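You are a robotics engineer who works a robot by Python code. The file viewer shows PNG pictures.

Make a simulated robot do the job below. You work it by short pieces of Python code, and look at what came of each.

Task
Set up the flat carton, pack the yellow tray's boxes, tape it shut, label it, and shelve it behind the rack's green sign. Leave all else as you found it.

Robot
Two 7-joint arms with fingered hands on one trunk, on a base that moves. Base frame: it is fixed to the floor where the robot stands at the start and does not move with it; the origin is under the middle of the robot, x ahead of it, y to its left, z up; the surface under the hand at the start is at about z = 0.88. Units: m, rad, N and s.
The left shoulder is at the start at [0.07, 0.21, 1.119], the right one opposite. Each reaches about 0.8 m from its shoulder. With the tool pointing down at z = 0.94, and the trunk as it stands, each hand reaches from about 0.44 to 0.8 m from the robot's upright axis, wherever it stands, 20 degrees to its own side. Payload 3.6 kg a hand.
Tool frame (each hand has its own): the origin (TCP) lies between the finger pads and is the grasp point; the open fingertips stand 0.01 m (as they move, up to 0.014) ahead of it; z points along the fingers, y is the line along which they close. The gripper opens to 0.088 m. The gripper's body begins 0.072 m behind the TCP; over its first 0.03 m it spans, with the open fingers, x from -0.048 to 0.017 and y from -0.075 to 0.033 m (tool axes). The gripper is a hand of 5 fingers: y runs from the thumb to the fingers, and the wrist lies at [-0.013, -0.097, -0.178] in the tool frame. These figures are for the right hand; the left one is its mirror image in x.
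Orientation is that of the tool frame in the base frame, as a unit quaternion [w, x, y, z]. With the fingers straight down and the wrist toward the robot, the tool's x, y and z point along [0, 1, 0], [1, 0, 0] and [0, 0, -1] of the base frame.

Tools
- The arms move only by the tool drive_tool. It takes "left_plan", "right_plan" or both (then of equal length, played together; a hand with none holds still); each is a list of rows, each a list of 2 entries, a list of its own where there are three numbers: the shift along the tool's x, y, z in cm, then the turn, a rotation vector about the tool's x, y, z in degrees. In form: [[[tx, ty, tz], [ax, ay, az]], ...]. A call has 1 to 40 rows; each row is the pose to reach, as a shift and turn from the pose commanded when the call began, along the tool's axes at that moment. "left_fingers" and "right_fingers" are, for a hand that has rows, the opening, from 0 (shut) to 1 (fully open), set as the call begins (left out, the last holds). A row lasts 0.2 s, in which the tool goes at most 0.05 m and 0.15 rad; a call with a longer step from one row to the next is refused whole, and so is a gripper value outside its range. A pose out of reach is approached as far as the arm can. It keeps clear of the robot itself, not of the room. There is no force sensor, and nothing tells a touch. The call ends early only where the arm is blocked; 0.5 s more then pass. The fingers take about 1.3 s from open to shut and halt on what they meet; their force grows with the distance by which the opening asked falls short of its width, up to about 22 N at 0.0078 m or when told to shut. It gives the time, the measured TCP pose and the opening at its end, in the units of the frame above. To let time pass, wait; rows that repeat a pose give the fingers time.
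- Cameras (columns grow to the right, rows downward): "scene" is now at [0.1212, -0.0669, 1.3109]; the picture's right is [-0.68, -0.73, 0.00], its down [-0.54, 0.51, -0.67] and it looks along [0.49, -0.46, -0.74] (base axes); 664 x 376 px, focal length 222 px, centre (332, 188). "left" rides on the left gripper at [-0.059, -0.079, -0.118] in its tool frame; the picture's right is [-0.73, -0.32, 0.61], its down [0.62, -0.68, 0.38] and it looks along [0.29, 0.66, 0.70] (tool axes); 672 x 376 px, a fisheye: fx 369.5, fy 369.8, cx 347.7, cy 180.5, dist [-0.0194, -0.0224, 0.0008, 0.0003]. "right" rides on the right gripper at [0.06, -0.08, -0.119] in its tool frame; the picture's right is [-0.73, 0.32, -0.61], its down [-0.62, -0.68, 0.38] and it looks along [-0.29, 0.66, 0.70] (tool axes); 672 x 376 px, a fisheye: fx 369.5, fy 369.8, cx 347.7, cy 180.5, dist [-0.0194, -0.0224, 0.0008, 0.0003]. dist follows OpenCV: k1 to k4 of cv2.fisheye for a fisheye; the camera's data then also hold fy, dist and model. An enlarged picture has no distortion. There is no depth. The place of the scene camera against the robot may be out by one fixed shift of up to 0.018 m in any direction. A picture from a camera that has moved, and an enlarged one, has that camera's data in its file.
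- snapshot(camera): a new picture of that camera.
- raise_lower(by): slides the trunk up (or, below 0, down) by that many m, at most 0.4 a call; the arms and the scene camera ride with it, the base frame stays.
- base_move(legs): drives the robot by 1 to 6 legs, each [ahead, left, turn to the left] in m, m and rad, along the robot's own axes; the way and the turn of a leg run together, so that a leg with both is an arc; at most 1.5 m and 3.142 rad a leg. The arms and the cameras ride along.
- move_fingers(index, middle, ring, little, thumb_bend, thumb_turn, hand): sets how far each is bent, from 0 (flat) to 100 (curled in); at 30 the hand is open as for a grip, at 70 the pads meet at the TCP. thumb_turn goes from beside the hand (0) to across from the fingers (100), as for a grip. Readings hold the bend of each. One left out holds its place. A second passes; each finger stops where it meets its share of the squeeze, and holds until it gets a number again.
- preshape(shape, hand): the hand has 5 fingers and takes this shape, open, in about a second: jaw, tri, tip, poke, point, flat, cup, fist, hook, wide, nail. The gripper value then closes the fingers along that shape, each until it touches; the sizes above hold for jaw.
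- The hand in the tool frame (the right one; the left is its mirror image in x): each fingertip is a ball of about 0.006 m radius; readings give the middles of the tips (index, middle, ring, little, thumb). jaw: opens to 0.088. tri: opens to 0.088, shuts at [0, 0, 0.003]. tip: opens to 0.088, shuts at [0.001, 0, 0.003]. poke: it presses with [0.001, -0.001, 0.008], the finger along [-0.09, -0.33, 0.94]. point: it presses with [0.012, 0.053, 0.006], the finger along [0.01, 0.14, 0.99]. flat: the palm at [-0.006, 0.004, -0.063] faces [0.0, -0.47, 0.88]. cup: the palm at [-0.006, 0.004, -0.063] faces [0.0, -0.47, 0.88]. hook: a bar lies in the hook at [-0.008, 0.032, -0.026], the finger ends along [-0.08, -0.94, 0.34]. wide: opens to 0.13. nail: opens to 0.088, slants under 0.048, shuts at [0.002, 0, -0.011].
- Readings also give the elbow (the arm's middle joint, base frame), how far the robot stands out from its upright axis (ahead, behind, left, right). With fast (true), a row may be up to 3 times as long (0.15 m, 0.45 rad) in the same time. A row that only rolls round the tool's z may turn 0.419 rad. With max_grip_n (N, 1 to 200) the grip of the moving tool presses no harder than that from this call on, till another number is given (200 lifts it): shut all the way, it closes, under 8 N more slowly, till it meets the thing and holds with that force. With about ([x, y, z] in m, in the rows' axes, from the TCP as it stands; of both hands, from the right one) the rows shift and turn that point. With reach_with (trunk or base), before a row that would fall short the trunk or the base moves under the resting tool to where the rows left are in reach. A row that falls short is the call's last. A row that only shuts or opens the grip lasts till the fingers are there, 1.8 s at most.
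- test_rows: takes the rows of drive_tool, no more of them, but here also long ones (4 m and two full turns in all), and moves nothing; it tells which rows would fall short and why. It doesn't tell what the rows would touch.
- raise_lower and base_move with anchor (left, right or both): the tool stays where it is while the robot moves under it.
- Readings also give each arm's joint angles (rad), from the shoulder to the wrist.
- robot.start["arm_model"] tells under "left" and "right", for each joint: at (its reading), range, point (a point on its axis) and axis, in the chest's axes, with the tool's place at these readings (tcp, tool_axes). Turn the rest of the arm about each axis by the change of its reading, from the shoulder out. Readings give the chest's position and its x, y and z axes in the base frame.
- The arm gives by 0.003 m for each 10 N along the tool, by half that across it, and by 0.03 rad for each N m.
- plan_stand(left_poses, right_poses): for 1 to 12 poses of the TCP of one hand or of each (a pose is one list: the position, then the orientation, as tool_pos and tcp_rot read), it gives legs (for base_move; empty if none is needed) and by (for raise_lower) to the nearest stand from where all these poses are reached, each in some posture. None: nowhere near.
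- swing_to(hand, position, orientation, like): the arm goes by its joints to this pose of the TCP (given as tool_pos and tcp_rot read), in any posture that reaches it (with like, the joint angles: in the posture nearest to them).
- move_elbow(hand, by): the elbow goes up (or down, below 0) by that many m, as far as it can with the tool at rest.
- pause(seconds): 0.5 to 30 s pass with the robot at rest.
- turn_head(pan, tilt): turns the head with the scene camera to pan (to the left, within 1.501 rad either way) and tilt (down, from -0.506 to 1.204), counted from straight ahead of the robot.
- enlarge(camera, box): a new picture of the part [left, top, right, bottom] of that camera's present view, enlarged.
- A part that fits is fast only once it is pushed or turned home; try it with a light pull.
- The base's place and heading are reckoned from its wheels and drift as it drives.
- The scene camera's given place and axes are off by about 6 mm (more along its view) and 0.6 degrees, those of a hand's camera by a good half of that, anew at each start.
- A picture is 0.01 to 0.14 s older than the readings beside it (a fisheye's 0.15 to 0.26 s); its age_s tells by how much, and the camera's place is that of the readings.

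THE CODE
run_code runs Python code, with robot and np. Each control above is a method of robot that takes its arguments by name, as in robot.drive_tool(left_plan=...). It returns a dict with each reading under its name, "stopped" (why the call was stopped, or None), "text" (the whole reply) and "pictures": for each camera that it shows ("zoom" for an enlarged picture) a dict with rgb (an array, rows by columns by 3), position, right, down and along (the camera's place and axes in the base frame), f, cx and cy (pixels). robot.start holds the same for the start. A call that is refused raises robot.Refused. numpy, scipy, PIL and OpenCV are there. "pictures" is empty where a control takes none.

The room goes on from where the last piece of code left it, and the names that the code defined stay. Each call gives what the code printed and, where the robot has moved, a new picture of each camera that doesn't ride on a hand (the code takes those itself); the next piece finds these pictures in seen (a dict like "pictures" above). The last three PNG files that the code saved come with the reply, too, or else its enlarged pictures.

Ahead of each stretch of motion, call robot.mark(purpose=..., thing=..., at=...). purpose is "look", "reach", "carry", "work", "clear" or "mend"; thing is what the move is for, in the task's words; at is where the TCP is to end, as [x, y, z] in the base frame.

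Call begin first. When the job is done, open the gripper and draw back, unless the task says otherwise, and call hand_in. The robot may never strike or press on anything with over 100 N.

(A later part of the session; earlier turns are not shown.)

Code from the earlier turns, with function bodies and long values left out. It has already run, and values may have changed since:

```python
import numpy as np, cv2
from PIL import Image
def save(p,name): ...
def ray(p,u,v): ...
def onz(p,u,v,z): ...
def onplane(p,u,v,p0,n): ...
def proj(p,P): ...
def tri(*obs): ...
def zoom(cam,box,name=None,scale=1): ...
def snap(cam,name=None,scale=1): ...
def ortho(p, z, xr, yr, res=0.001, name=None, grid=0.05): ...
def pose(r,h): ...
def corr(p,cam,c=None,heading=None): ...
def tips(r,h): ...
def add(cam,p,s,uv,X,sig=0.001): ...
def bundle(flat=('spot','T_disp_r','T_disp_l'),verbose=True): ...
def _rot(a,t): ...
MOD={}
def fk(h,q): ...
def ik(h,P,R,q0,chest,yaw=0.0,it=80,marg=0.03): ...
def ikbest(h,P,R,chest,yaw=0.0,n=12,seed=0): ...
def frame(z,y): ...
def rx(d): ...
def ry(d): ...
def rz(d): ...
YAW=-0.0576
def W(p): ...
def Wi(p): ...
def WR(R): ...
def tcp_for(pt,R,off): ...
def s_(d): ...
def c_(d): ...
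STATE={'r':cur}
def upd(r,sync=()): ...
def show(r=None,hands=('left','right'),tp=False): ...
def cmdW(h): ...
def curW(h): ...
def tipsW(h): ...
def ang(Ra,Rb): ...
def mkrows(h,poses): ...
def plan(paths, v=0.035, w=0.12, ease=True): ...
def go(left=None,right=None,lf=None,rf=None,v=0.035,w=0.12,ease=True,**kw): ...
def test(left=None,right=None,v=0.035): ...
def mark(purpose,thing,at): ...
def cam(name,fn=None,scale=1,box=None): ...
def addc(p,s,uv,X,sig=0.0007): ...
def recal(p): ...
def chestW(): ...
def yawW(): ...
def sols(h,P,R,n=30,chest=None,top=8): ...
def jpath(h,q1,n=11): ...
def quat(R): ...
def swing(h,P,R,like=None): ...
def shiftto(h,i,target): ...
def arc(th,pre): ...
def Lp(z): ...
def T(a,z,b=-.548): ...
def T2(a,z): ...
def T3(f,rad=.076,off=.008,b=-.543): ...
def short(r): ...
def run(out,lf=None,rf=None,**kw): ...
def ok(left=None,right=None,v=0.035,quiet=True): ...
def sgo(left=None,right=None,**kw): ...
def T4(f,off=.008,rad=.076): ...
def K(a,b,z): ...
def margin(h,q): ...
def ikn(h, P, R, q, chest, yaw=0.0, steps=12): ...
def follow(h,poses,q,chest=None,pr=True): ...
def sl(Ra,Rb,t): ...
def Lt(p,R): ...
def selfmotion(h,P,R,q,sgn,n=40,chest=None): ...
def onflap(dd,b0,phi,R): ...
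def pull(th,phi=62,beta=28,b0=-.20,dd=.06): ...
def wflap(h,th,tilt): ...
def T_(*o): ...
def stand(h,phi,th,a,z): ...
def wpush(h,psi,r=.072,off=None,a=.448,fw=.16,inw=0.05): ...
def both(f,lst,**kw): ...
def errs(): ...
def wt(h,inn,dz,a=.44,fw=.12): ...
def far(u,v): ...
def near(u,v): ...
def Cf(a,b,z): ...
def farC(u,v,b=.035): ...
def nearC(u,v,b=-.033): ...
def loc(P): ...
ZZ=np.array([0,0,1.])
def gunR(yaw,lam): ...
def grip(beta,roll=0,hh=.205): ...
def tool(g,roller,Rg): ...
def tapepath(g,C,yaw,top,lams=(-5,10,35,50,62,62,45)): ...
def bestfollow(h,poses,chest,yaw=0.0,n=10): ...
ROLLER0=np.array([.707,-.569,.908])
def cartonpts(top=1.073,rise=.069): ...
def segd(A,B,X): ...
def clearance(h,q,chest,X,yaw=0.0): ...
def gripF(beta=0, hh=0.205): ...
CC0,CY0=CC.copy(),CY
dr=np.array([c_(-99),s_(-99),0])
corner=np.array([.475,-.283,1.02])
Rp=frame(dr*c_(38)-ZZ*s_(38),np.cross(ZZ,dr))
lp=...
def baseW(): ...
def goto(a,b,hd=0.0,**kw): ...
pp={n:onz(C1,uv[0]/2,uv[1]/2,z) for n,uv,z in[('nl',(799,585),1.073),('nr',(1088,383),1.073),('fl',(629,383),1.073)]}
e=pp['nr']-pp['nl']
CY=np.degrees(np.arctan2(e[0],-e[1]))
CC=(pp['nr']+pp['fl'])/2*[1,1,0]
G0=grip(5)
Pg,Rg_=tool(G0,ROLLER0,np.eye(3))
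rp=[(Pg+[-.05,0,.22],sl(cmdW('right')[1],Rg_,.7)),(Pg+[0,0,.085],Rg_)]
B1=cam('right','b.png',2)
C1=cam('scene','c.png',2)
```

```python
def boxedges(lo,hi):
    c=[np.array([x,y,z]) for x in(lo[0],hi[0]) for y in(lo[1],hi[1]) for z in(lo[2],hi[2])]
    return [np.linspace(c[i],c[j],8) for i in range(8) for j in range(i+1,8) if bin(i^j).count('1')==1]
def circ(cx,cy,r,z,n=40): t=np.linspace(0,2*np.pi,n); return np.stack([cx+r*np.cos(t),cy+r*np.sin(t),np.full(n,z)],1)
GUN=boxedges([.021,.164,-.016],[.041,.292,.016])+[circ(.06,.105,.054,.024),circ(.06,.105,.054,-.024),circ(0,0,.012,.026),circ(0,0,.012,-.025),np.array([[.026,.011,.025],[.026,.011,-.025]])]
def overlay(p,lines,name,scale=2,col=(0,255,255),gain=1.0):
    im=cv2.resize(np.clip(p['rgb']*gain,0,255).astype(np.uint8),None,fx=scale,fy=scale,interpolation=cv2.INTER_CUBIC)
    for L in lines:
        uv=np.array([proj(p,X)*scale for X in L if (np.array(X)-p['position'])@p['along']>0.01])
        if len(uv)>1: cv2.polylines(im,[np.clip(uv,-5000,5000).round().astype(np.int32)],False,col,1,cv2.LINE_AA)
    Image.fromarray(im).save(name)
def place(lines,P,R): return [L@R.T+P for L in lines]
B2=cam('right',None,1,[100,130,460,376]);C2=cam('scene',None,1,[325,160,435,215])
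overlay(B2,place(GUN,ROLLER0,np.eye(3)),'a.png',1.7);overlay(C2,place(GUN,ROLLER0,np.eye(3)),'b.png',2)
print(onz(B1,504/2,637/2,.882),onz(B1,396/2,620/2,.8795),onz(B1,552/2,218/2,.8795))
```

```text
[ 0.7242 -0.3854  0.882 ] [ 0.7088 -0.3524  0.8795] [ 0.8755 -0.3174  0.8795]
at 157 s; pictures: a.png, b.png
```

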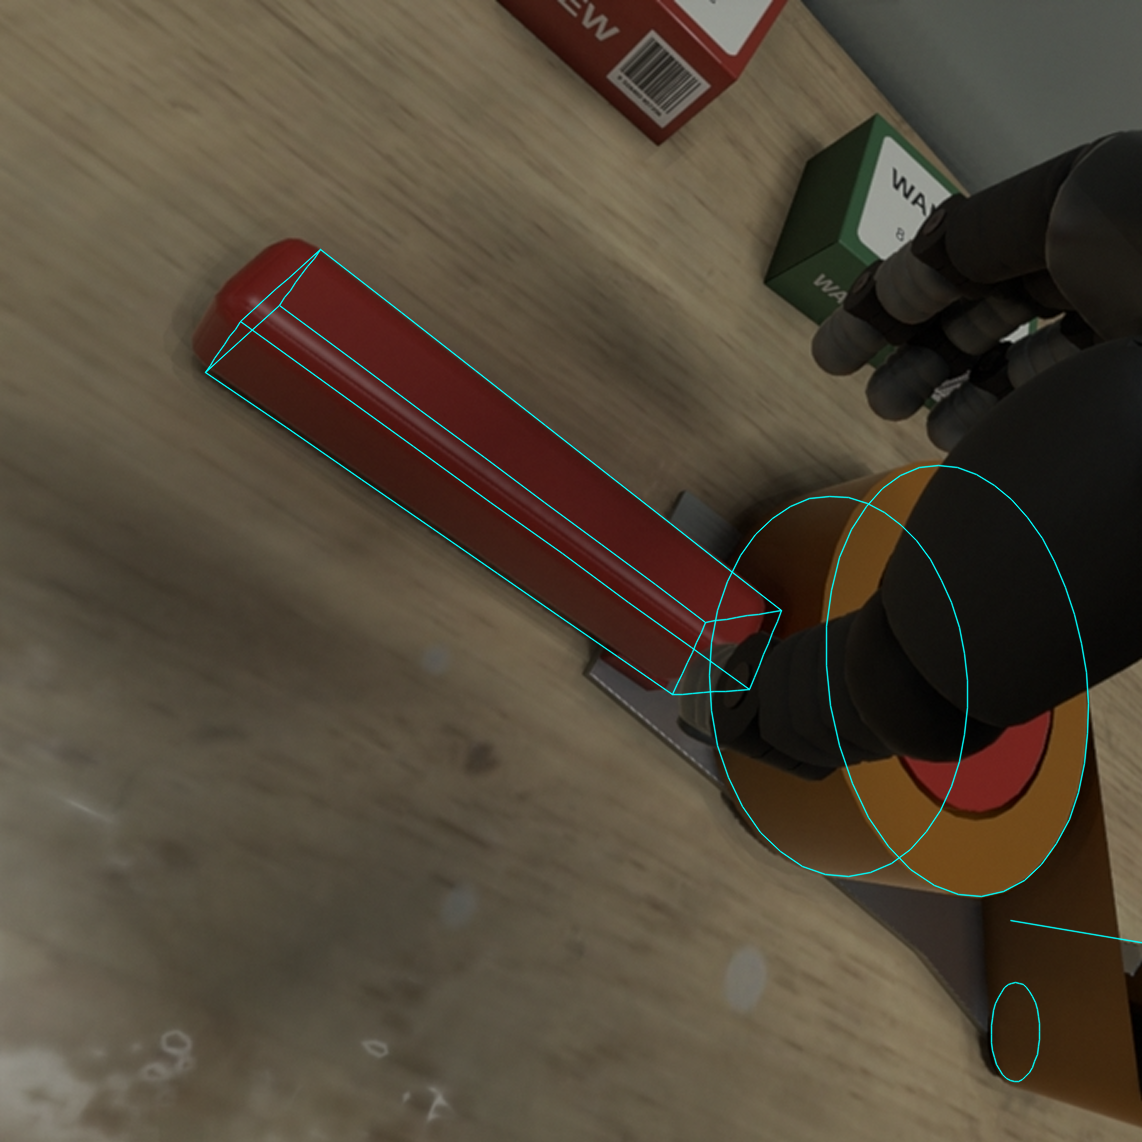

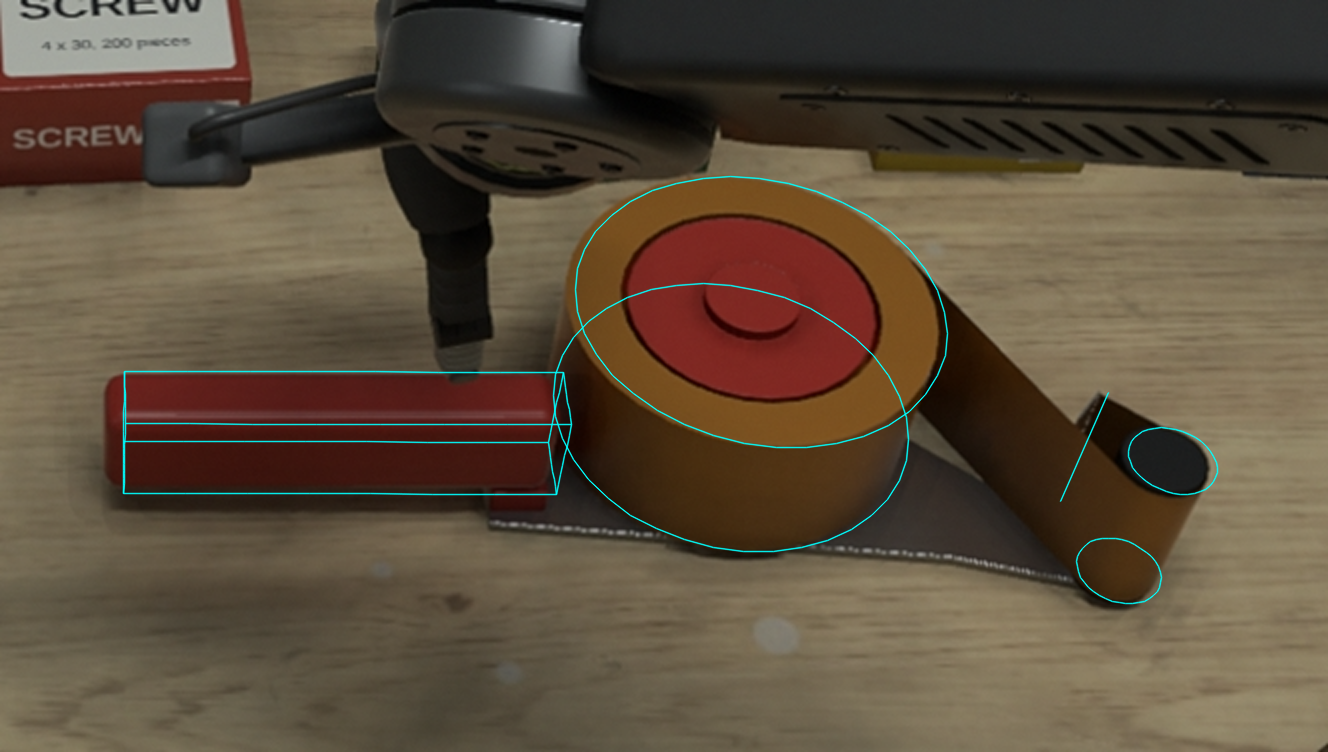

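```python
ROLLER0=np.array([.707,-.566,.908])
def grip2(beta,hh,dz):
    R=frame([0,-s_(beta),-c_(beta)],[1,0,0]); return np.array([.031,hh,dz]),R
G0=grip2(2,.211,-.004); Pg,Rg_=tool(G0,ROLLER0,np.eye(3))
sgo(right=[(Pg+[0,0,.03],Rg_),(Pg,Rg_)],rf=.5,v=[.025,.012]); print(clearance('right',np.array(STATE['r']['right_joint angles']),chestW(),cartonpts(),yawW()))
go(right=[(Pg,Rg_)],rf=0.0); show(hands=['right'],tp=True); print(STATE['r']['right_fingertips'])
mark('carry','tape gun',[.5,-.66,1.25])
sgo(right=[(Pg+[0,0,.035],Rg_)],v=.012); show(hands=['right'])
def gunpose(g=None):
    g=GG if g is None else g
    P,R=curW('right'); Rg=R@g[1].T; return P-Rg@g[0],Rg
GG=G0
B2=cam('right',None,1,[100,130,460,376]);C2=cam('scene',None,1,[325,155,435,215])
overlay(B2,place(GUN,*gunpose()),'a.png',1.7);overlay(C2,place(GUN,*gunpose()),'b.png',2)
```

```text
[0.035, 0.03, 0.144, 0.215]
t 160.1 stopped None base [0.0776, -0.2643, -0.057] chest [ 0.1003 -0.2621  1.33  ]
right W [ 0.7367 -0.3547  0.9047] err mm [-1.3  0.3  0.7] deg [0.1 0.  0.1] w 0.0146 bend [63.0, 63.0, 64.0, 66.0, 61.0, 100.0] q [1.314, 0.26, -2.025, 1.065, 0.806, -0.724, 1.374] elb [ 0.45 -0.53  1.24]
  tips [[0.7495, -0.3495, 0.9011], [0.7503, -0.363, 0.9021], [0.7502, -0.3785, 0.9057], [0.7502, -0.3901, 0.9158], [0.7215, -0.3541, 0.9025]]
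[[0.0053, 0.0128, 0.0034], [-0.0083, 0.0135, 0.0029], [-0.0239, 0.0134, -0.0002], [-0.0358, 0.0134, -0.0099], [0.0007, -0.0152, 0.0022]]
t 161.4 stopped None base [0.0776, -0.2643, -0.057] chest [ 0.0992 -0.263   1.331 ]
right W [ 0.7354 -0.355   0.9392] err mm [-2.6  0.   0.2] deg [0.4 0.3 0.1] w 0.0144 bend [62.0, 63.0, 63.0, 66.0, 61.0, 100.0] q [1.382, 0.318, -1.997, 1.19, 0.827, -0.794, 1.365] elb [ 0.46 -0.54  1.26]
at 161 s; pictures: scene, a.png, b.png
```

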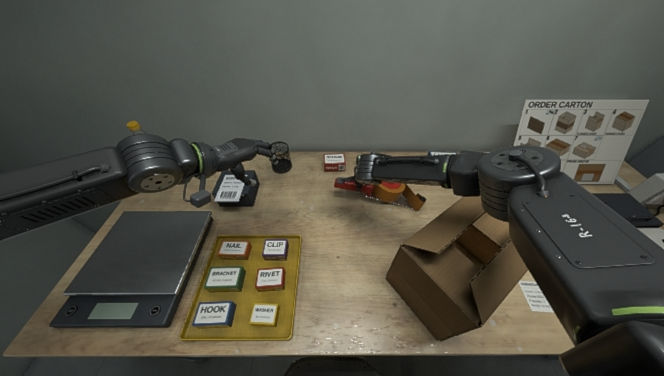

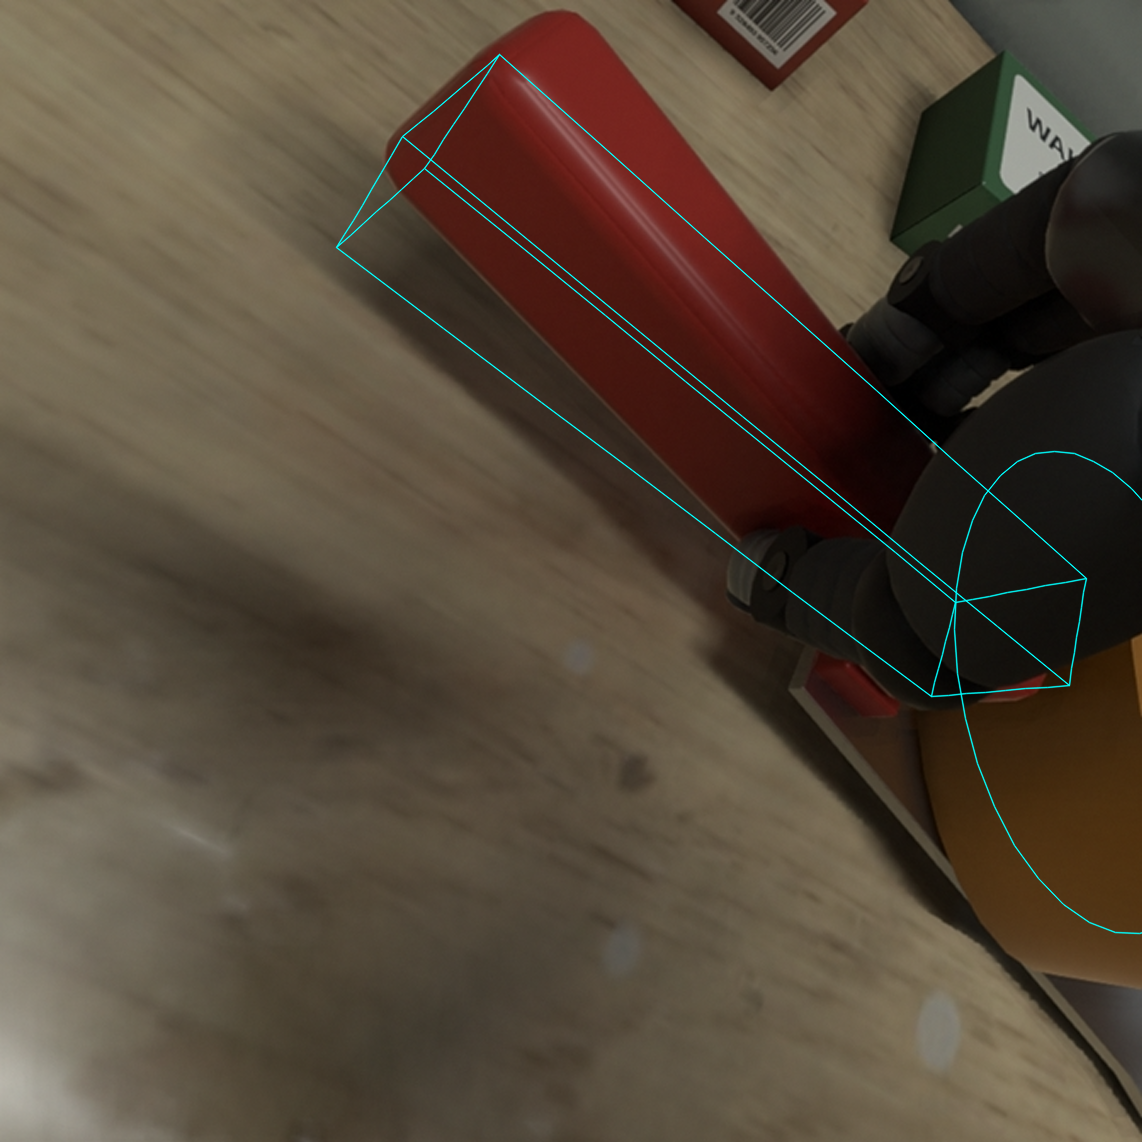

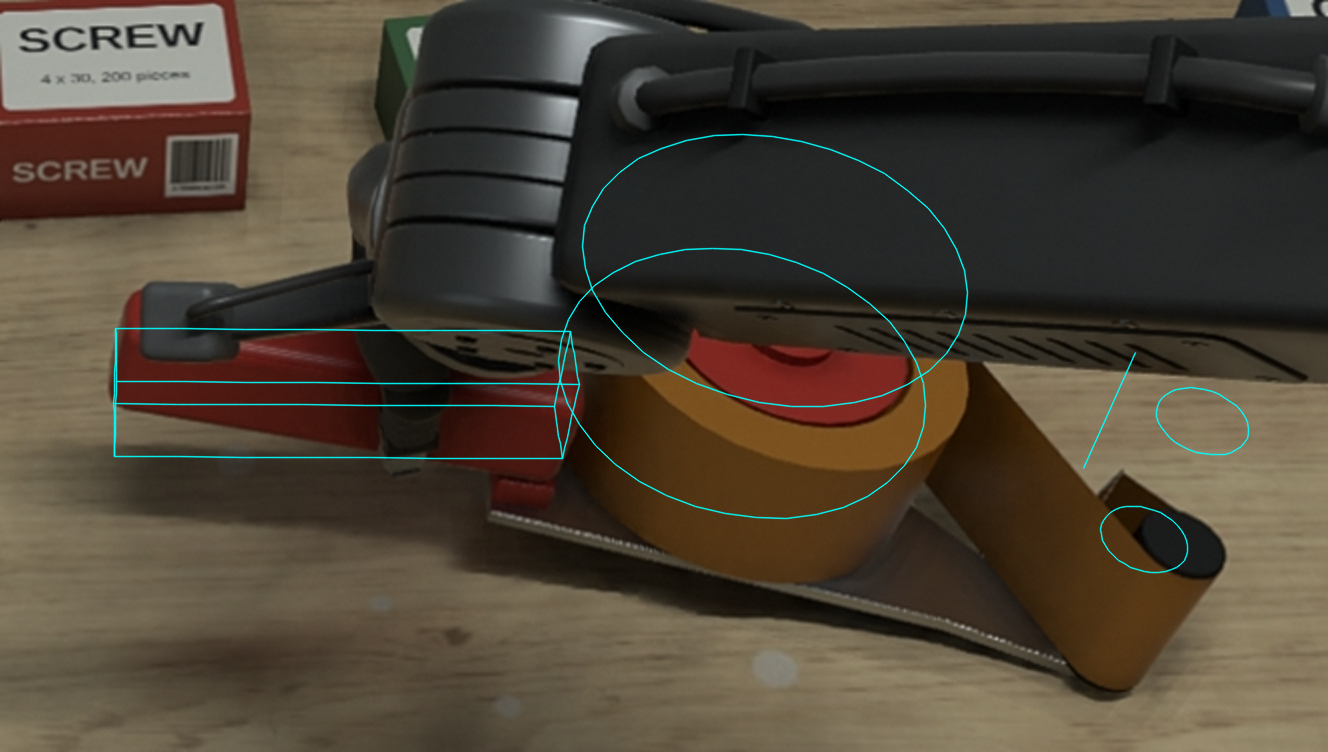

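```python
import inspect
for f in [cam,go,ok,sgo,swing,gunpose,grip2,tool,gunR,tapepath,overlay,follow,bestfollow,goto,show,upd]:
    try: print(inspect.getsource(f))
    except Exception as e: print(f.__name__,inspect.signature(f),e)
print(GUN if not callable(GUN) else 'callable')
show()
ps=cam('scene','s.png',2)
pr_=cam('right','r.png',2)
pl_=cam('left','l.png',2)
```

```text
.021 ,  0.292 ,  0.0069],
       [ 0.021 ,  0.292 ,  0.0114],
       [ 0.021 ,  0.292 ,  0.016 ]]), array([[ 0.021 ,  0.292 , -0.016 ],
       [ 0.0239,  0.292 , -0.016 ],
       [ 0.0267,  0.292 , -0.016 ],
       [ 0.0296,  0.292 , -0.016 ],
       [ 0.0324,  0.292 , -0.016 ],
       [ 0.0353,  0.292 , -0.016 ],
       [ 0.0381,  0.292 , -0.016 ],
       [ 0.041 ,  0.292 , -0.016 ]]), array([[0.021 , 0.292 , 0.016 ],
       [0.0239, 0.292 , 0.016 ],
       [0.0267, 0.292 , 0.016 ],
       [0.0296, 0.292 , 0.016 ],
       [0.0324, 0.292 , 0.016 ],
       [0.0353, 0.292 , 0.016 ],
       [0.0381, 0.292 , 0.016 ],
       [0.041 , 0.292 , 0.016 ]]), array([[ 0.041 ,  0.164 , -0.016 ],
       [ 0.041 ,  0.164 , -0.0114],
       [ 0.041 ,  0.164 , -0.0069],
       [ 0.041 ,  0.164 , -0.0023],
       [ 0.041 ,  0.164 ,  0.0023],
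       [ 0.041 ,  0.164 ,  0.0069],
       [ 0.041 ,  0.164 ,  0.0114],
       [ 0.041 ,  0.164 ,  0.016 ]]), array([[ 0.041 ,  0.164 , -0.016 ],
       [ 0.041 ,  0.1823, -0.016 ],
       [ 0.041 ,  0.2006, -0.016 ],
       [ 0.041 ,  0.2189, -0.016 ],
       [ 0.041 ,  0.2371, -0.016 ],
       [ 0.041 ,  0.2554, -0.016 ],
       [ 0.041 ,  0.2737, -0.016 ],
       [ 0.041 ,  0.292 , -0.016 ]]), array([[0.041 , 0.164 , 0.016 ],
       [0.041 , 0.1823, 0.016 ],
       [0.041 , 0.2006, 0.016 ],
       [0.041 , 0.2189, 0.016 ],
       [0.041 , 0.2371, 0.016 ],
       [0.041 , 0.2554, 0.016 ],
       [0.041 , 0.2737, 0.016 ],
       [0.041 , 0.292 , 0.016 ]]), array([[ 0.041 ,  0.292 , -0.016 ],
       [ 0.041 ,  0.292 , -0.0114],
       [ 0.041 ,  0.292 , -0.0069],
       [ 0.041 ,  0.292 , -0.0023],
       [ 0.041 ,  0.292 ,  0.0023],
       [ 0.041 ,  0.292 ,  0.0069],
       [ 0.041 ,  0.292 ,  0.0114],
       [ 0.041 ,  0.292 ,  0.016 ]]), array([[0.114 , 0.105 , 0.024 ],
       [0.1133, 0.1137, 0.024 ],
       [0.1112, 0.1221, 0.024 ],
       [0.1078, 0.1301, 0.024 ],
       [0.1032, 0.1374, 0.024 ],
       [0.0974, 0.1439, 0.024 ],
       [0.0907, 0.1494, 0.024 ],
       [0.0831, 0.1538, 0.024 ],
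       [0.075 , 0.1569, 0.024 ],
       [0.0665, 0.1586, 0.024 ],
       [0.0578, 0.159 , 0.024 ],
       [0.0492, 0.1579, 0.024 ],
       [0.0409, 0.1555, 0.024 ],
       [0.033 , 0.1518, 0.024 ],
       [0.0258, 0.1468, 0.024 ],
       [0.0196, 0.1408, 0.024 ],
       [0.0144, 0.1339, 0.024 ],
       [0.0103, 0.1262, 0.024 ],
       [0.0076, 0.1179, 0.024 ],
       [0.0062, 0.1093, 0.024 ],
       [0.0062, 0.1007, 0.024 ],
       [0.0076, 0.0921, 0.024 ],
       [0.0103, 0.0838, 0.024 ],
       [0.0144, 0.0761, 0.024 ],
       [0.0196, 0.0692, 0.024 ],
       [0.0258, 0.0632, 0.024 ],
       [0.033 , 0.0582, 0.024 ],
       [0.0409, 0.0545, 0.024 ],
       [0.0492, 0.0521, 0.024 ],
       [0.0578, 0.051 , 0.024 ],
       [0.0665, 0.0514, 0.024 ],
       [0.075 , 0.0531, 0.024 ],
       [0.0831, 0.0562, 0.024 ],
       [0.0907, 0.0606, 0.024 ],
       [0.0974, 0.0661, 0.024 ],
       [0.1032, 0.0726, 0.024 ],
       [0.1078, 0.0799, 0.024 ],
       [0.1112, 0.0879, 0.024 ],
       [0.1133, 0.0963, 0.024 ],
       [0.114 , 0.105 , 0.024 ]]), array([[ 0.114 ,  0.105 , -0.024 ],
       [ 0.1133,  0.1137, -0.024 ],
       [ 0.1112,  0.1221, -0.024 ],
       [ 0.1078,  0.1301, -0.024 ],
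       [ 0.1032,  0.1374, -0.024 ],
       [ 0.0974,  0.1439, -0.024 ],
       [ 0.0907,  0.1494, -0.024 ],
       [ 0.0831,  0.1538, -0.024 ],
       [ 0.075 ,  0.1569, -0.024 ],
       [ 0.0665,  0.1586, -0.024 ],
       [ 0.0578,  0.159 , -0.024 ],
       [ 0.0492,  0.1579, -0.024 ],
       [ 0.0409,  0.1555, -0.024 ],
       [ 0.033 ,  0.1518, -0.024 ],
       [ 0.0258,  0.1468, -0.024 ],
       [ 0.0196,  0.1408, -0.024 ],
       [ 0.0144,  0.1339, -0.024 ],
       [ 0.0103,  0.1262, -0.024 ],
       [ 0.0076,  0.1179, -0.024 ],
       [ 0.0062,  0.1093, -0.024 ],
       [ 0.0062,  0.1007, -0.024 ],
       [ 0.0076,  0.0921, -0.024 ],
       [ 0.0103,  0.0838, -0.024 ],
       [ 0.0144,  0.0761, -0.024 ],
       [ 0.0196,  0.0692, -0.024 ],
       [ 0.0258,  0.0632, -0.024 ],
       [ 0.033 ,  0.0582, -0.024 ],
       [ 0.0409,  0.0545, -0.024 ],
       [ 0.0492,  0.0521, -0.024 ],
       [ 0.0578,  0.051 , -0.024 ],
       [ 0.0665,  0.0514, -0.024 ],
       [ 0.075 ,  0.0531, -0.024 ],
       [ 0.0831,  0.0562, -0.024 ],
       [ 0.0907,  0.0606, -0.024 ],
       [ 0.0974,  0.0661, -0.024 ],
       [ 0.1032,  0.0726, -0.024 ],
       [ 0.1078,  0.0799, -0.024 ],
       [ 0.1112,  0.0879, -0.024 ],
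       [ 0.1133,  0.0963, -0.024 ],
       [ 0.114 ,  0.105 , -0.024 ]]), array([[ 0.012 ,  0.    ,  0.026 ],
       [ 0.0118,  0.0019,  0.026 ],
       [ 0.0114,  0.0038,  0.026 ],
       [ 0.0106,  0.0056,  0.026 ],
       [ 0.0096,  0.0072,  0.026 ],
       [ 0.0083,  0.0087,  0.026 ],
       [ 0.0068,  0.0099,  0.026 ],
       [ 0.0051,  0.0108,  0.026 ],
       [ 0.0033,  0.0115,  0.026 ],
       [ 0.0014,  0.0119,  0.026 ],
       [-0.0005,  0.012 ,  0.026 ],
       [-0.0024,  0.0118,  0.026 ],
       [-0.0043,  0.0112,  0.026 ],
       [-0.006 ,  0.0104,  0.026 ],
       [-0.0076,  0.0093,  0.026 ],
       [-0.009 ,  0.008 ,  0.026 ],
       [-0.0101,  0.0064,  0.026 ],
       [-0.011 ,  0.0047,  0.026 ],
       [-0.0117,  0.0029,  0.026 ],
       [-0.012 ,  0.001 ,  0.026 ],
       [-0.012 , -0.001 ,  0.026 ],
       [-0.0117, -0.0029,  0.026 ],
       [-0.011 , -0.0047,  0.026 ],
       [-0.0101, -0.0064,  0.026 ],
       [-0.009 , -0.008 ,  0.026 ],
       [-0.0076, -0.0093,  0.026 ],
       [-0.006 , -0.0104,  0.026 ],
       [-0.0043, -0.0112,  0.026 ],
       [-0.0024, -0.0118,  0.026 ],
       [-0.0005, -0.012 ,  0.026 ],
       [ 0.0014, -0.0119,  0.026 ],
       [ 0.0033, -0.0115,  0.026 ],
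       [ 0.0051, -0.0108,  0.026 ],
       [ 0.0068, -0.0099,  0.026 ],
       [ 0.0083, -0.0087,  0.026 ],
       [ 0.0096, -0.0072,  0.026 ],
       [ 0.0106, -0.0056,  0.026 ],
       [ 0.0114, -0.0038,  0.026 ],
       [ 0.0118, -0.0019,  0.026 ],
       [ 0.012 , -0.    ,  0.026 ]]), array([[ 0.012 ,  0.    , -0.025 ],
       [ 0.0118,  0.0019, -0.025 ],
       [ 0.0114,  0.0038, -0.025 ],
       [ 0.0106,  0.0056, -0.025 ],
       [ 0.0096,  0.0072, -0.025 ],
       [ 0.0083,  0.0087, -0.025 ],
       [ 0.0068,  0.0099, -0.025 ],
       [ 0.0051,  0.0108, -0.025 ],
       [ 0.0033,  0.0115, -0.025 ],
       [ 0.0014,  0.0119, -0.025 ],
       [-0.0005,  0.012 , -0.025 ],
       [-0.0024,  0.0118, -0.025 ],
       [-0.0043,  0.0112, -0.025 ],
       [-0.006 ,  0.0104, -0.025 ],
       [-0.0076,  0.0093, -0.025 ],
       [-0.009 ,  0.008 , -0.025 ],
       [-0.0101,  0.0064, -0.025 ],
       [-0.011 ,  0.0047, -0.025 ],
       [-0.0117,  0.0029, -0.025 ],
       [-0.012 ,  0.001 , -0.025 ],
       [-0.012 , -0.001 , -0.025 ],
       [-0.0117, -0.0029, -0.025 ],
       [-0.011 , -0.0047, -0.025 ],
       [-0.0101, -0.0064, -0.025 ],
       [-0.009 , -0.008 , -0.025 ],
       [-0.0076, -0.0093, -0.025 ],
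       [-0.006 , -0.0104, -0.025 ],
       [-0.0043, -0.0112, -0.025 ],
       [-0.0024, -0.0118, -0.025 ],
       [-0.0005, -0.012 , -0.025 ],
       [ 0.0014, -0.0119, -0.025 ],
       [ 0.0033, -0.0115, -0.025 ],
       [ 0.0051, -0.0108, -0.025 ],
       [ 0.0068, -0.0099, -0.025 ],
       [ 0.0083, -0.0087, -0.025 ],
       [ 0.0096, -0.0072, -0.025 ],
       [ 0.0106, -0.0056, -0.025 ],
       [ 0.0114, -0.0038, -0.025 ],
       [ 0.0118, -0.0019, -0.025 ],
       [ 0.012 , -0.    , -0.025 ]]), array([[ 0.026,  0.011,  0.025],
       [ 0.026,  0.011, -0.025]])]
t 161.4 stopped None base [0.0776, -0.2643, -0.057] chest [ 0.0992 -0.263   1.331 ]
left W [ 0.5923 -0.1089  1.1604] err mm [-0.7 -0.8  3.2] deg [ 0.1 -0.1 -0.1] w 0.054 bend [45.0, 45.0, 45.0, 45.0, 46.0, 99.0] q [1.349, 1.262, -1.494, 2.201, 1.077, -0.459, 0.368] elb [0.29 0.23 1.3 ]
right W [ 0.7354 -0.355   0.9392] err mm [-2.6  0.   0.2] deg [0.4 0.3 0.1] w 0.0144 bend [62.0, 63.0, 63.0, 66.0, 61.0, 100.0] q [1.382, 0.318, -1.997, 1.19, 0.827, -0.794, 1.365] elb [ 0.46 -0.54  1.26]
at 161 s; pictures: s.png, r.png, l.png
```

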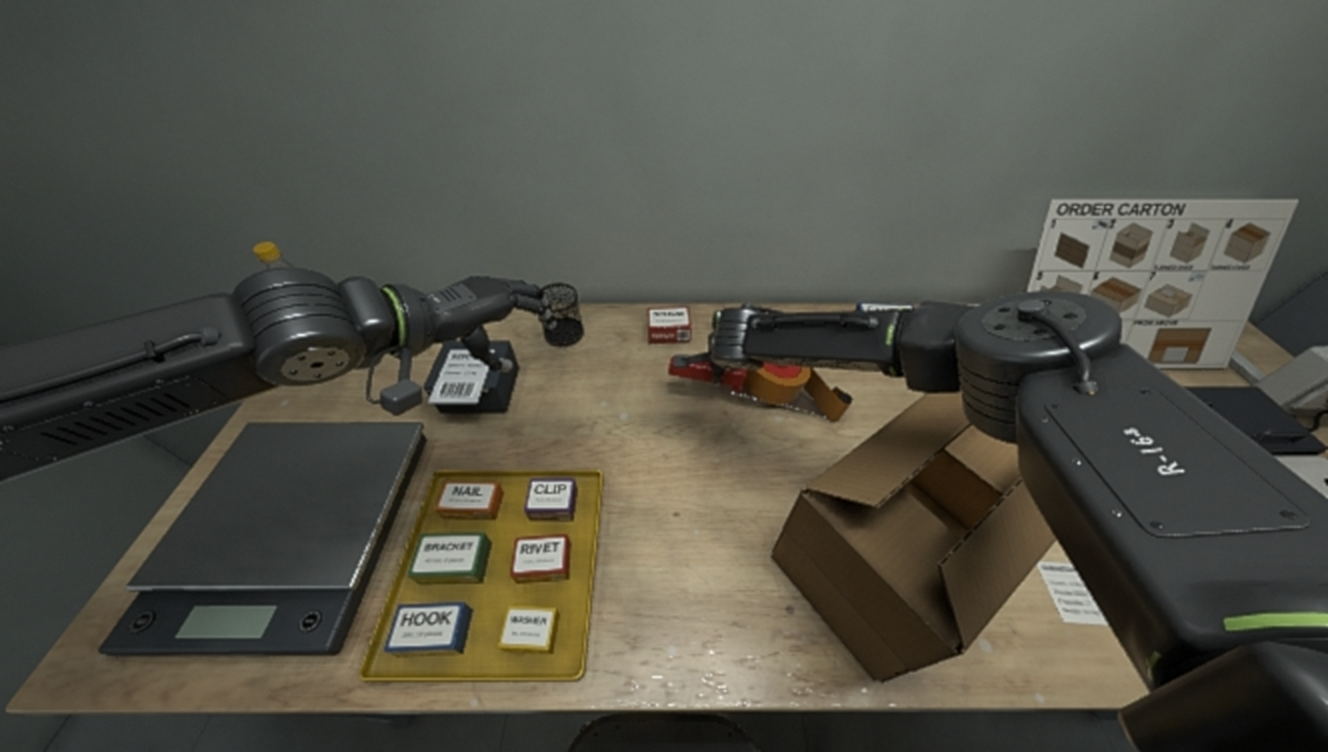

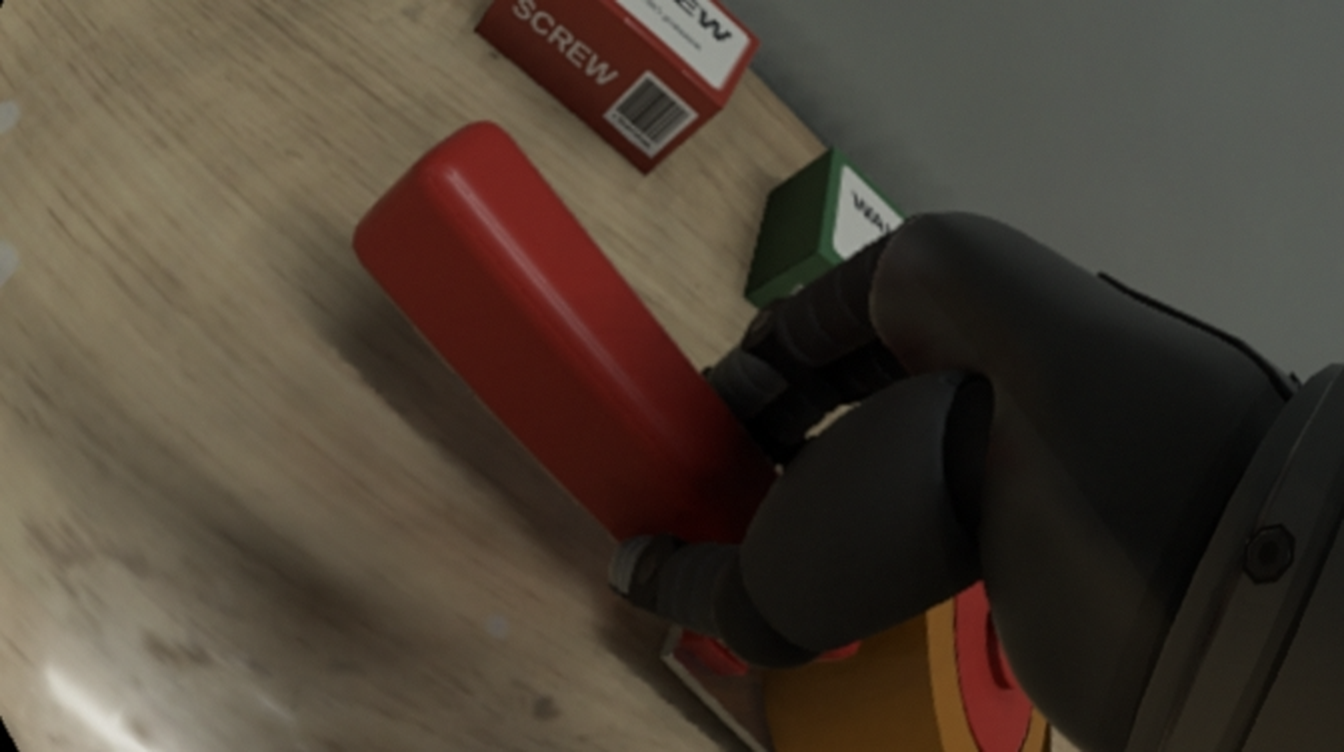

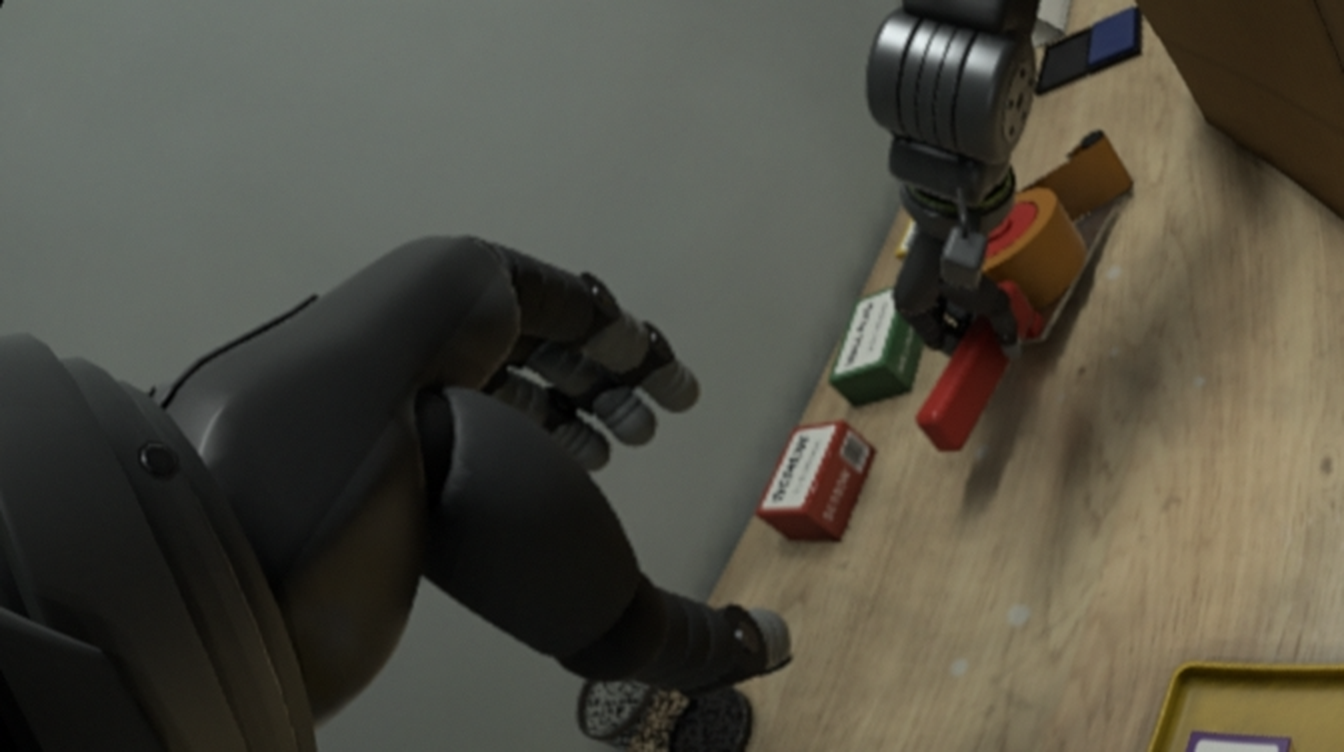

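```python
for h in ['left','right']: print(h,MOD[h]['lo'].round(2),MOD[h]['hi'].round(2))
p1=cam('left','l.png',1,box=[400,50,590,240])
p2=cam('scene','s.png',1,box=[320,140,440,220])
```

```text
left [-1.15 -0.4  -2.57  0.03 -2.86 -1.41 -3.  ] [2.97 2.57 2.57 2.51 2.86 1.41 3.  ]
right [-1.15 -0.4  -2.57  0.03 -2.86 -1.41 -3.  ] [2.97 2.57 2.57 2.51 2.86 1.41 3.  ]
at 161 s; pictures: l.png, s.png
```

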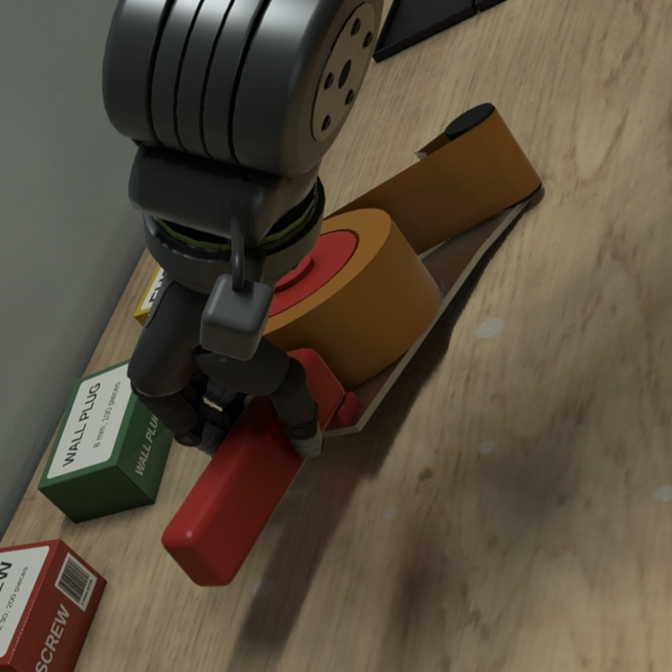

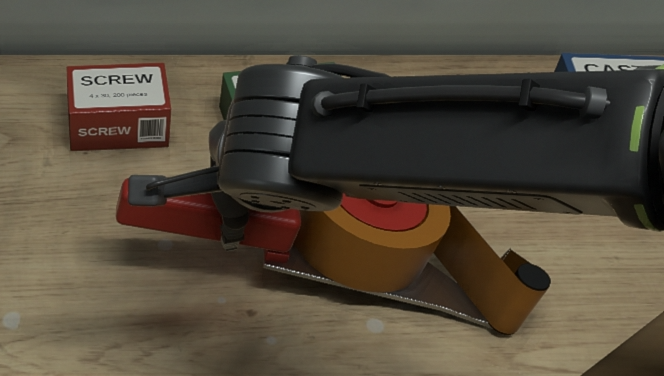

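```python
import time
def grip3(gam,hh=.211,yc=0.0,zc=-.047):
    R=frame([s_(gam),0,-c_(gam)],[c_(gam),0,s_(gam)])
    return np.array([.031,hh,0])-R@np.array([0,yc,zc]),R
for h in['right']:
    p,R_,pts,axs=fk(h,np.array(STATE['r'][h+'_joint angles'])); print(pts.round(3)); print('q7 axis in tool',(R_.T@axs[6]).round(3), 'upper',np.linalg.norm(pts[3]-pts[1]),'fore',np.linalg.norm(pts[5]-pts[3]))
t0=time.time(); res=[]
g=grip3(25)
for yaw in (35,55,75,95):
  for da in (.55,.65,.75):
    for db in (-.25,-.1,.05,.2):
      for cz in (1.2,1.33):
        poses=tapepath(g,(da,db),yaw,1.075,lams=(-5,10,30,45,62,62,45))
        b,qs=bestfollow('right',poses,np.array([0,0,cz]),0.0,n=5)
        res.append((round(b,2),yaw,da,db,cz))
  print(yaw,sorted([r for r in res if r[1]==yaw],reverse=True)[:5],round(time.time()-t0))
```

```text
[[ 0.068 -0.141  0.   ]
 [ 0.068 -0.209  0.001]
 [ 0.154 -0.237 -0.016]
 [ 0.36  -0.279 -0.067]
 [ 0.433 -0.233 -0.112]
 [ 0.539 -0.097 -0.21 ]
 [ 0.572 -0.099 -0.254]]
q7 axis in tool [-0.     0.602  0.799] upper 0.308107603251017 fore 0.2926741548250016
35 [(np.float64(0.22), 35, 0.55, -0.25, 1.2), (np.float64(0.2), 35, 0.65, -0.25, 1.33), (np.float64(0.2), 35, 0.65, -0.25, 1.2), (np.float64(0.17), 35, 0.55, -0.25, 1.33), (np.float64(0.1), 35, 0.65, -0.1, 1.2)] 11
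55 [(np.float64(0.26), 55, 0.65, -0.25, 1.33), (np.float64(0.2), 55, 0.65, -0.1, 1.33), (np.float64(0.2), 55, 0.55, -0.1, 1.33), (np.float64(0.11), 55, 0.65, -0.1, 1.2), (np.float64(0.08), 55, 0.55, 0.05, 1.33)] 21
75 [(np.float64(0.06), 75, 0.55, -0.1, 1.33), (np.float64(-0.16), 75, 0.55, -0.25, 1.33), (np.float64(-0.5), 75, 0.55, -0.1, 1.2), (np.float64(-0.8), 75, 0.55, -0.25, 1.2), (-9, 75, 0.75, 0.2, 1.33)] 32
95 [(np.float64(0.15), 95, 0.55, 0.05, 1.33), (np.float64(-0.1), 95, 0.55, -0.1, 1.33), (np.float64(-0.24), 95, 0.55, 0.05, 1.2), (np.float64(-0.25), 95, 0.55, -0.25, 1.2), (np.float64(-0.7), 95, 0.55, -0.1, 1.2)] 45
at 161 s; pictures: none, as the robot has not moved
```

```python
print(p1['rgb'].shape,p2['rgb'].shape)
print('roller top',T_((p1,1,(471,121)),(p2,1,(533,276))))
print('plate corner',T_((p1,1,(357,431)),(p2,1,(265,268))))
def GR(pitch,roll,yaw=0): return rz(yaw)@rx(pitch)@ry(roll)
Rg=GR(10,3); hc=np.array([.737,-.355,.9435]); O=hc-Rg@np.array([.031,.211,0]); print(O,O+Rg@np.array([0,0,.026]))
overlay(p1,place(GUN,O,Rg),'o1.png',1); overlay(p2,place(GUN,O,Rg),'o2.png',2); overlay(pr_,place(GUN,O,Rg),'o3.png',2)
```

```text
(672, 672, 3) (376, 664, 3)
roller top (array([ 0.6895, -0.5669,  0.9341]), [0.0004, 0.0004])
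plate corner (array([ 0.7194, -0.3838,  0.9054]), [0.0002, 0.0002])
[ 0.706  -0.5631  0.9085] [ 0.7074 -0.5676  0.934 ]
at 161 s; pictures: o1.png, o2.png, o3.png
```

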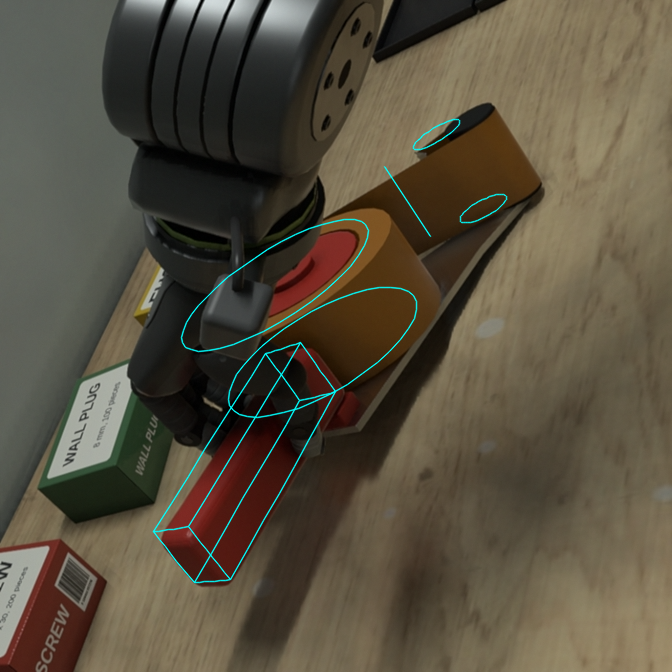

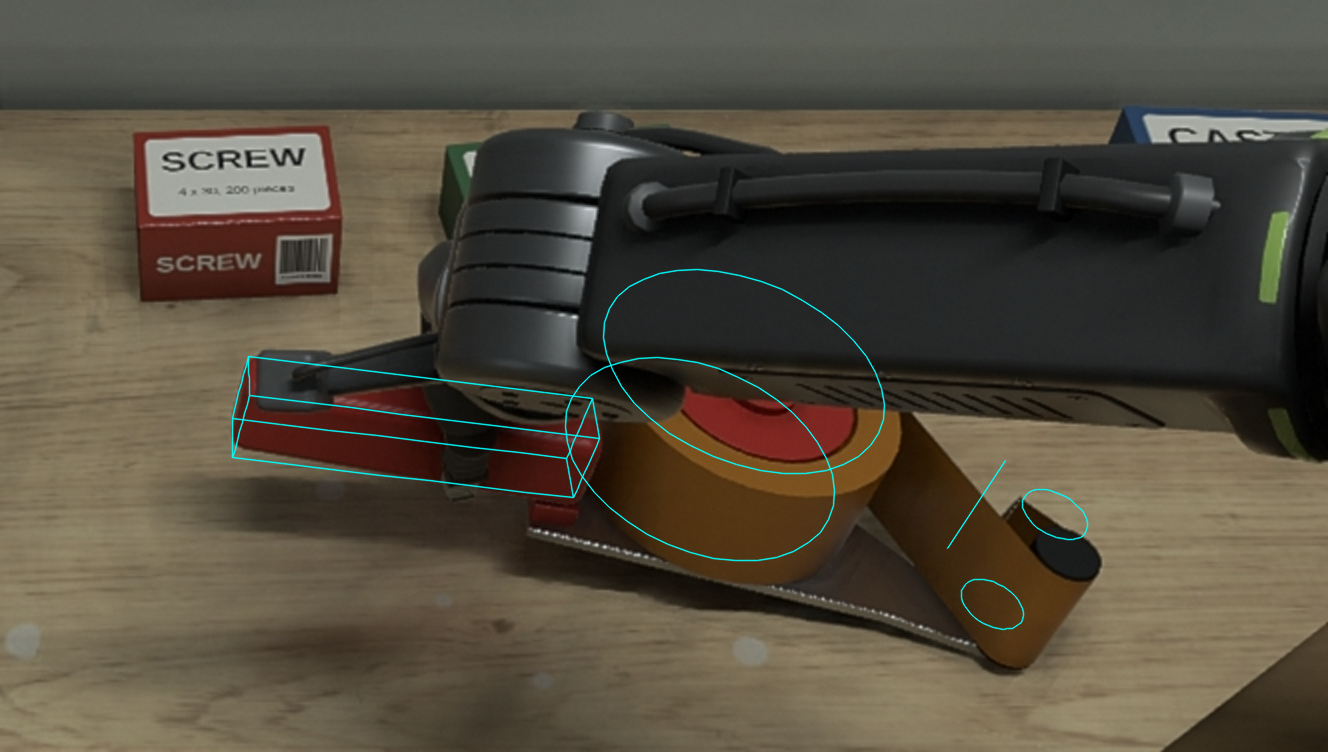

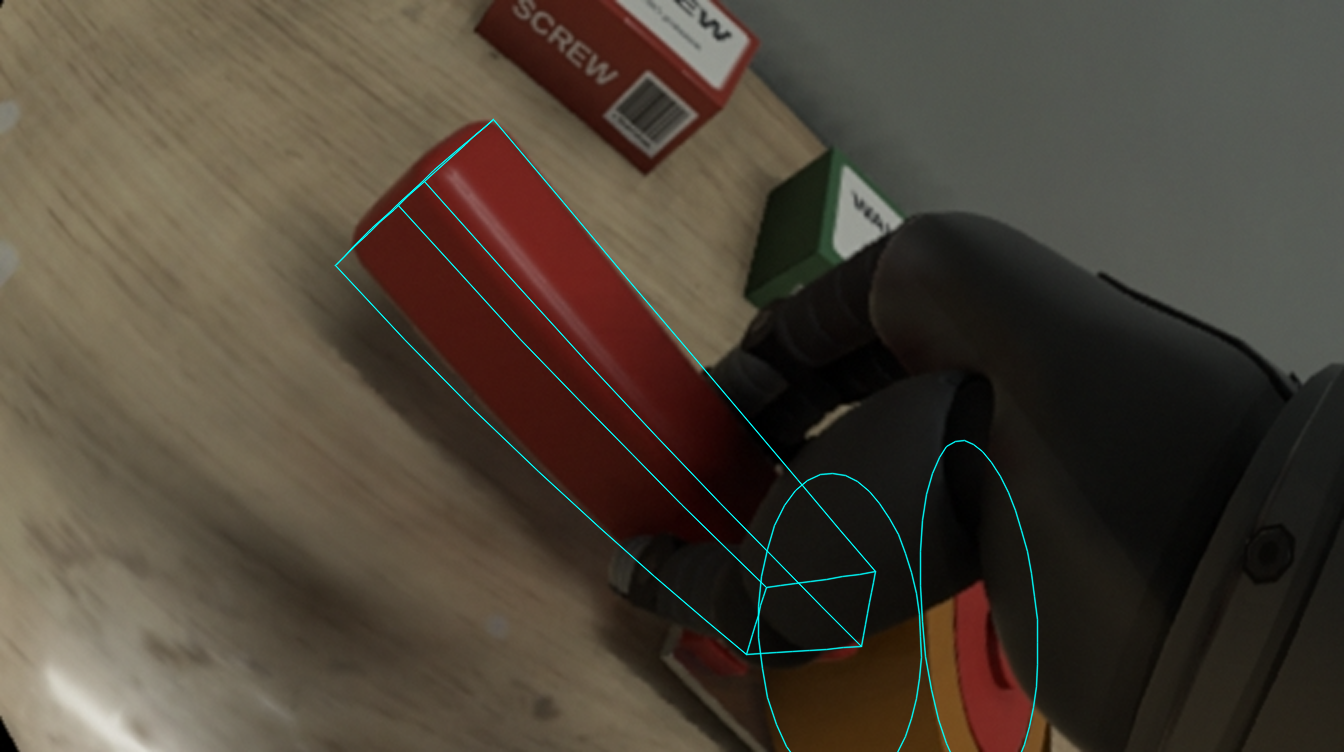

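```python
from scipy.optimize import least_squares
Rg=GR(9.8,3,-5); O=np.array([.6895,-.5669,.9341])-Rg@np.array([0,0,.026]); print(O,O+Rg@np.array([.031,.211,0]))
overlay(p1,place(GUN,O,Rg),'o1.png',1); overlay(p2,place(GUN,O,Rg),'o2.png',2); overlay(pr_,place(GUN,O,Rg),'o3.png',2)
def lend(O,Rg,de=28,hh=.279):
    R=Rg@frame([0,-c_(de),-s_(de)],[1,0,0]); return O+Rg@np.array([.031,hh,0.003]),R
PL,RL=lend(O,Rg); print(PL,RL.round(2))
pathL=[(PL-RL[:,2]*.07+[0,0,.01],RL),(PL,RL)]
ok(left=pathL,quiet=False)
follow('left',plan({'left':pathL},.06,.3)['left'],STATE['r']['left_joint angles'])
g=grip3(25,.229,0,-.046); Rg2=GR(14,5,-5)
P,R=tool(g,O,Rg2); print(P); ok(right=[(P,R)],quiet=False); follow('right',plan({'right':[(P,R)]},.02,.1)['right'],STATE['r']['right_joint angles'])
```

```text
[ 0.6885 -0.5624  0.9085] [ 0.7375 -0.3577  0.9428]
[ 0.7435 -0.2914  0.9574] [[ 0.01  1.   -0.09]
 [ 0.61 -0.08 -0.79]
 [-0.79 -0.05 -0.61]]
13 rows: every row is in reach
    [ 1.34  1.18 -1.5   2.1   1.12 -0.45  0.38] 0.42 elb [0.31 0.22 1.3 ]
    [ 1.32  1.07 -1.51  1.94  1.21 -0.42  0.4 ] 0.57 elb [0.33 0.2  1.29]
    [ 1.31  0.97 -1.52  1.79  1.32 -0.4   0.41] 0.72 elb [0.36 0.18 1.28]
    [ 1.29  0.87 -1.53  1.64  1.44 -0.38  0.39] 0.87 elb [0.38 0.16 1.27]
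    [ 1.25  0.77 -1.51  1.5   1.57 -0.38  0.37] 1.01 elb [0.4  0.14 1.26]
    [ 1.21  0.68 -1.48  1.37  1.68 -0.38  0.34] 1.03 elb [0.41 0.12 1.24]
    [ 1.16  0.59 -1.45  1.24  1.78 -0.39  0.33] 0.99 elb [0.42 0.1  1.23]
    [ 1.07  0.5  -1.34  1.12  1.78 -0.44  0.35] 0.9 elb [0.42 0.07 1.2 ]
    [ 1.03  0.43 -1.31  1.03  1.83 -0.44  0.36] 0.83 elb [0.42 0.05 1.19]
    [ 1.01  0.35 -1.3   0.95  1.84 -0.42  0.31] 0.75 elb [0.42 0.03 1.18]
    [ 0.97  0.27 -1.28  0.86  1.85 -0.39  0.25] 0.67 elb [0.42 0.   1.17]
    [ 0.96  0.23 -1.28  0.82  1.86 -0.38  0.22] 0.64 elb [ 0.42 -0.01  1.16]
[ 0.7553 -0.334   0.9194]
5 rows: every row is in reach
    [ 1.27  0.35 -1.82  1.18  0.68 -0.83  1.34] 0.58 elb [ 0.45 -0.55  1.24]
    [ 1.18  0.37 -1.72  1.2   0.51 -0.83  1.42] 0.59 elb [ 0.44 -0.56  1.22]
    [ 1.09  0.39 -1.61  1.21  0.34 -0.82  1.5 ] 0.6 elb [ 0.43 -0.56  1.2 ]
    [ 1.04  0.39 -1.58  1.21  0.19 -0.79  1.63] 0.63 elb [ 0.42 -0.56  1.18]
    [ 0.89  0.37 -1.38  1.19 -0.   -0.76  1.62] 0.65 elb [ 0.4  -0.56  1.15]
    [ 0.87  0.36 -1.36  1.18 -0.08 -0.75  1.68] 0.67 elb [ 0.4  -0.55  1.15]
at 161 s; pictures: scene, o1.png, o2.png, o3.png
```

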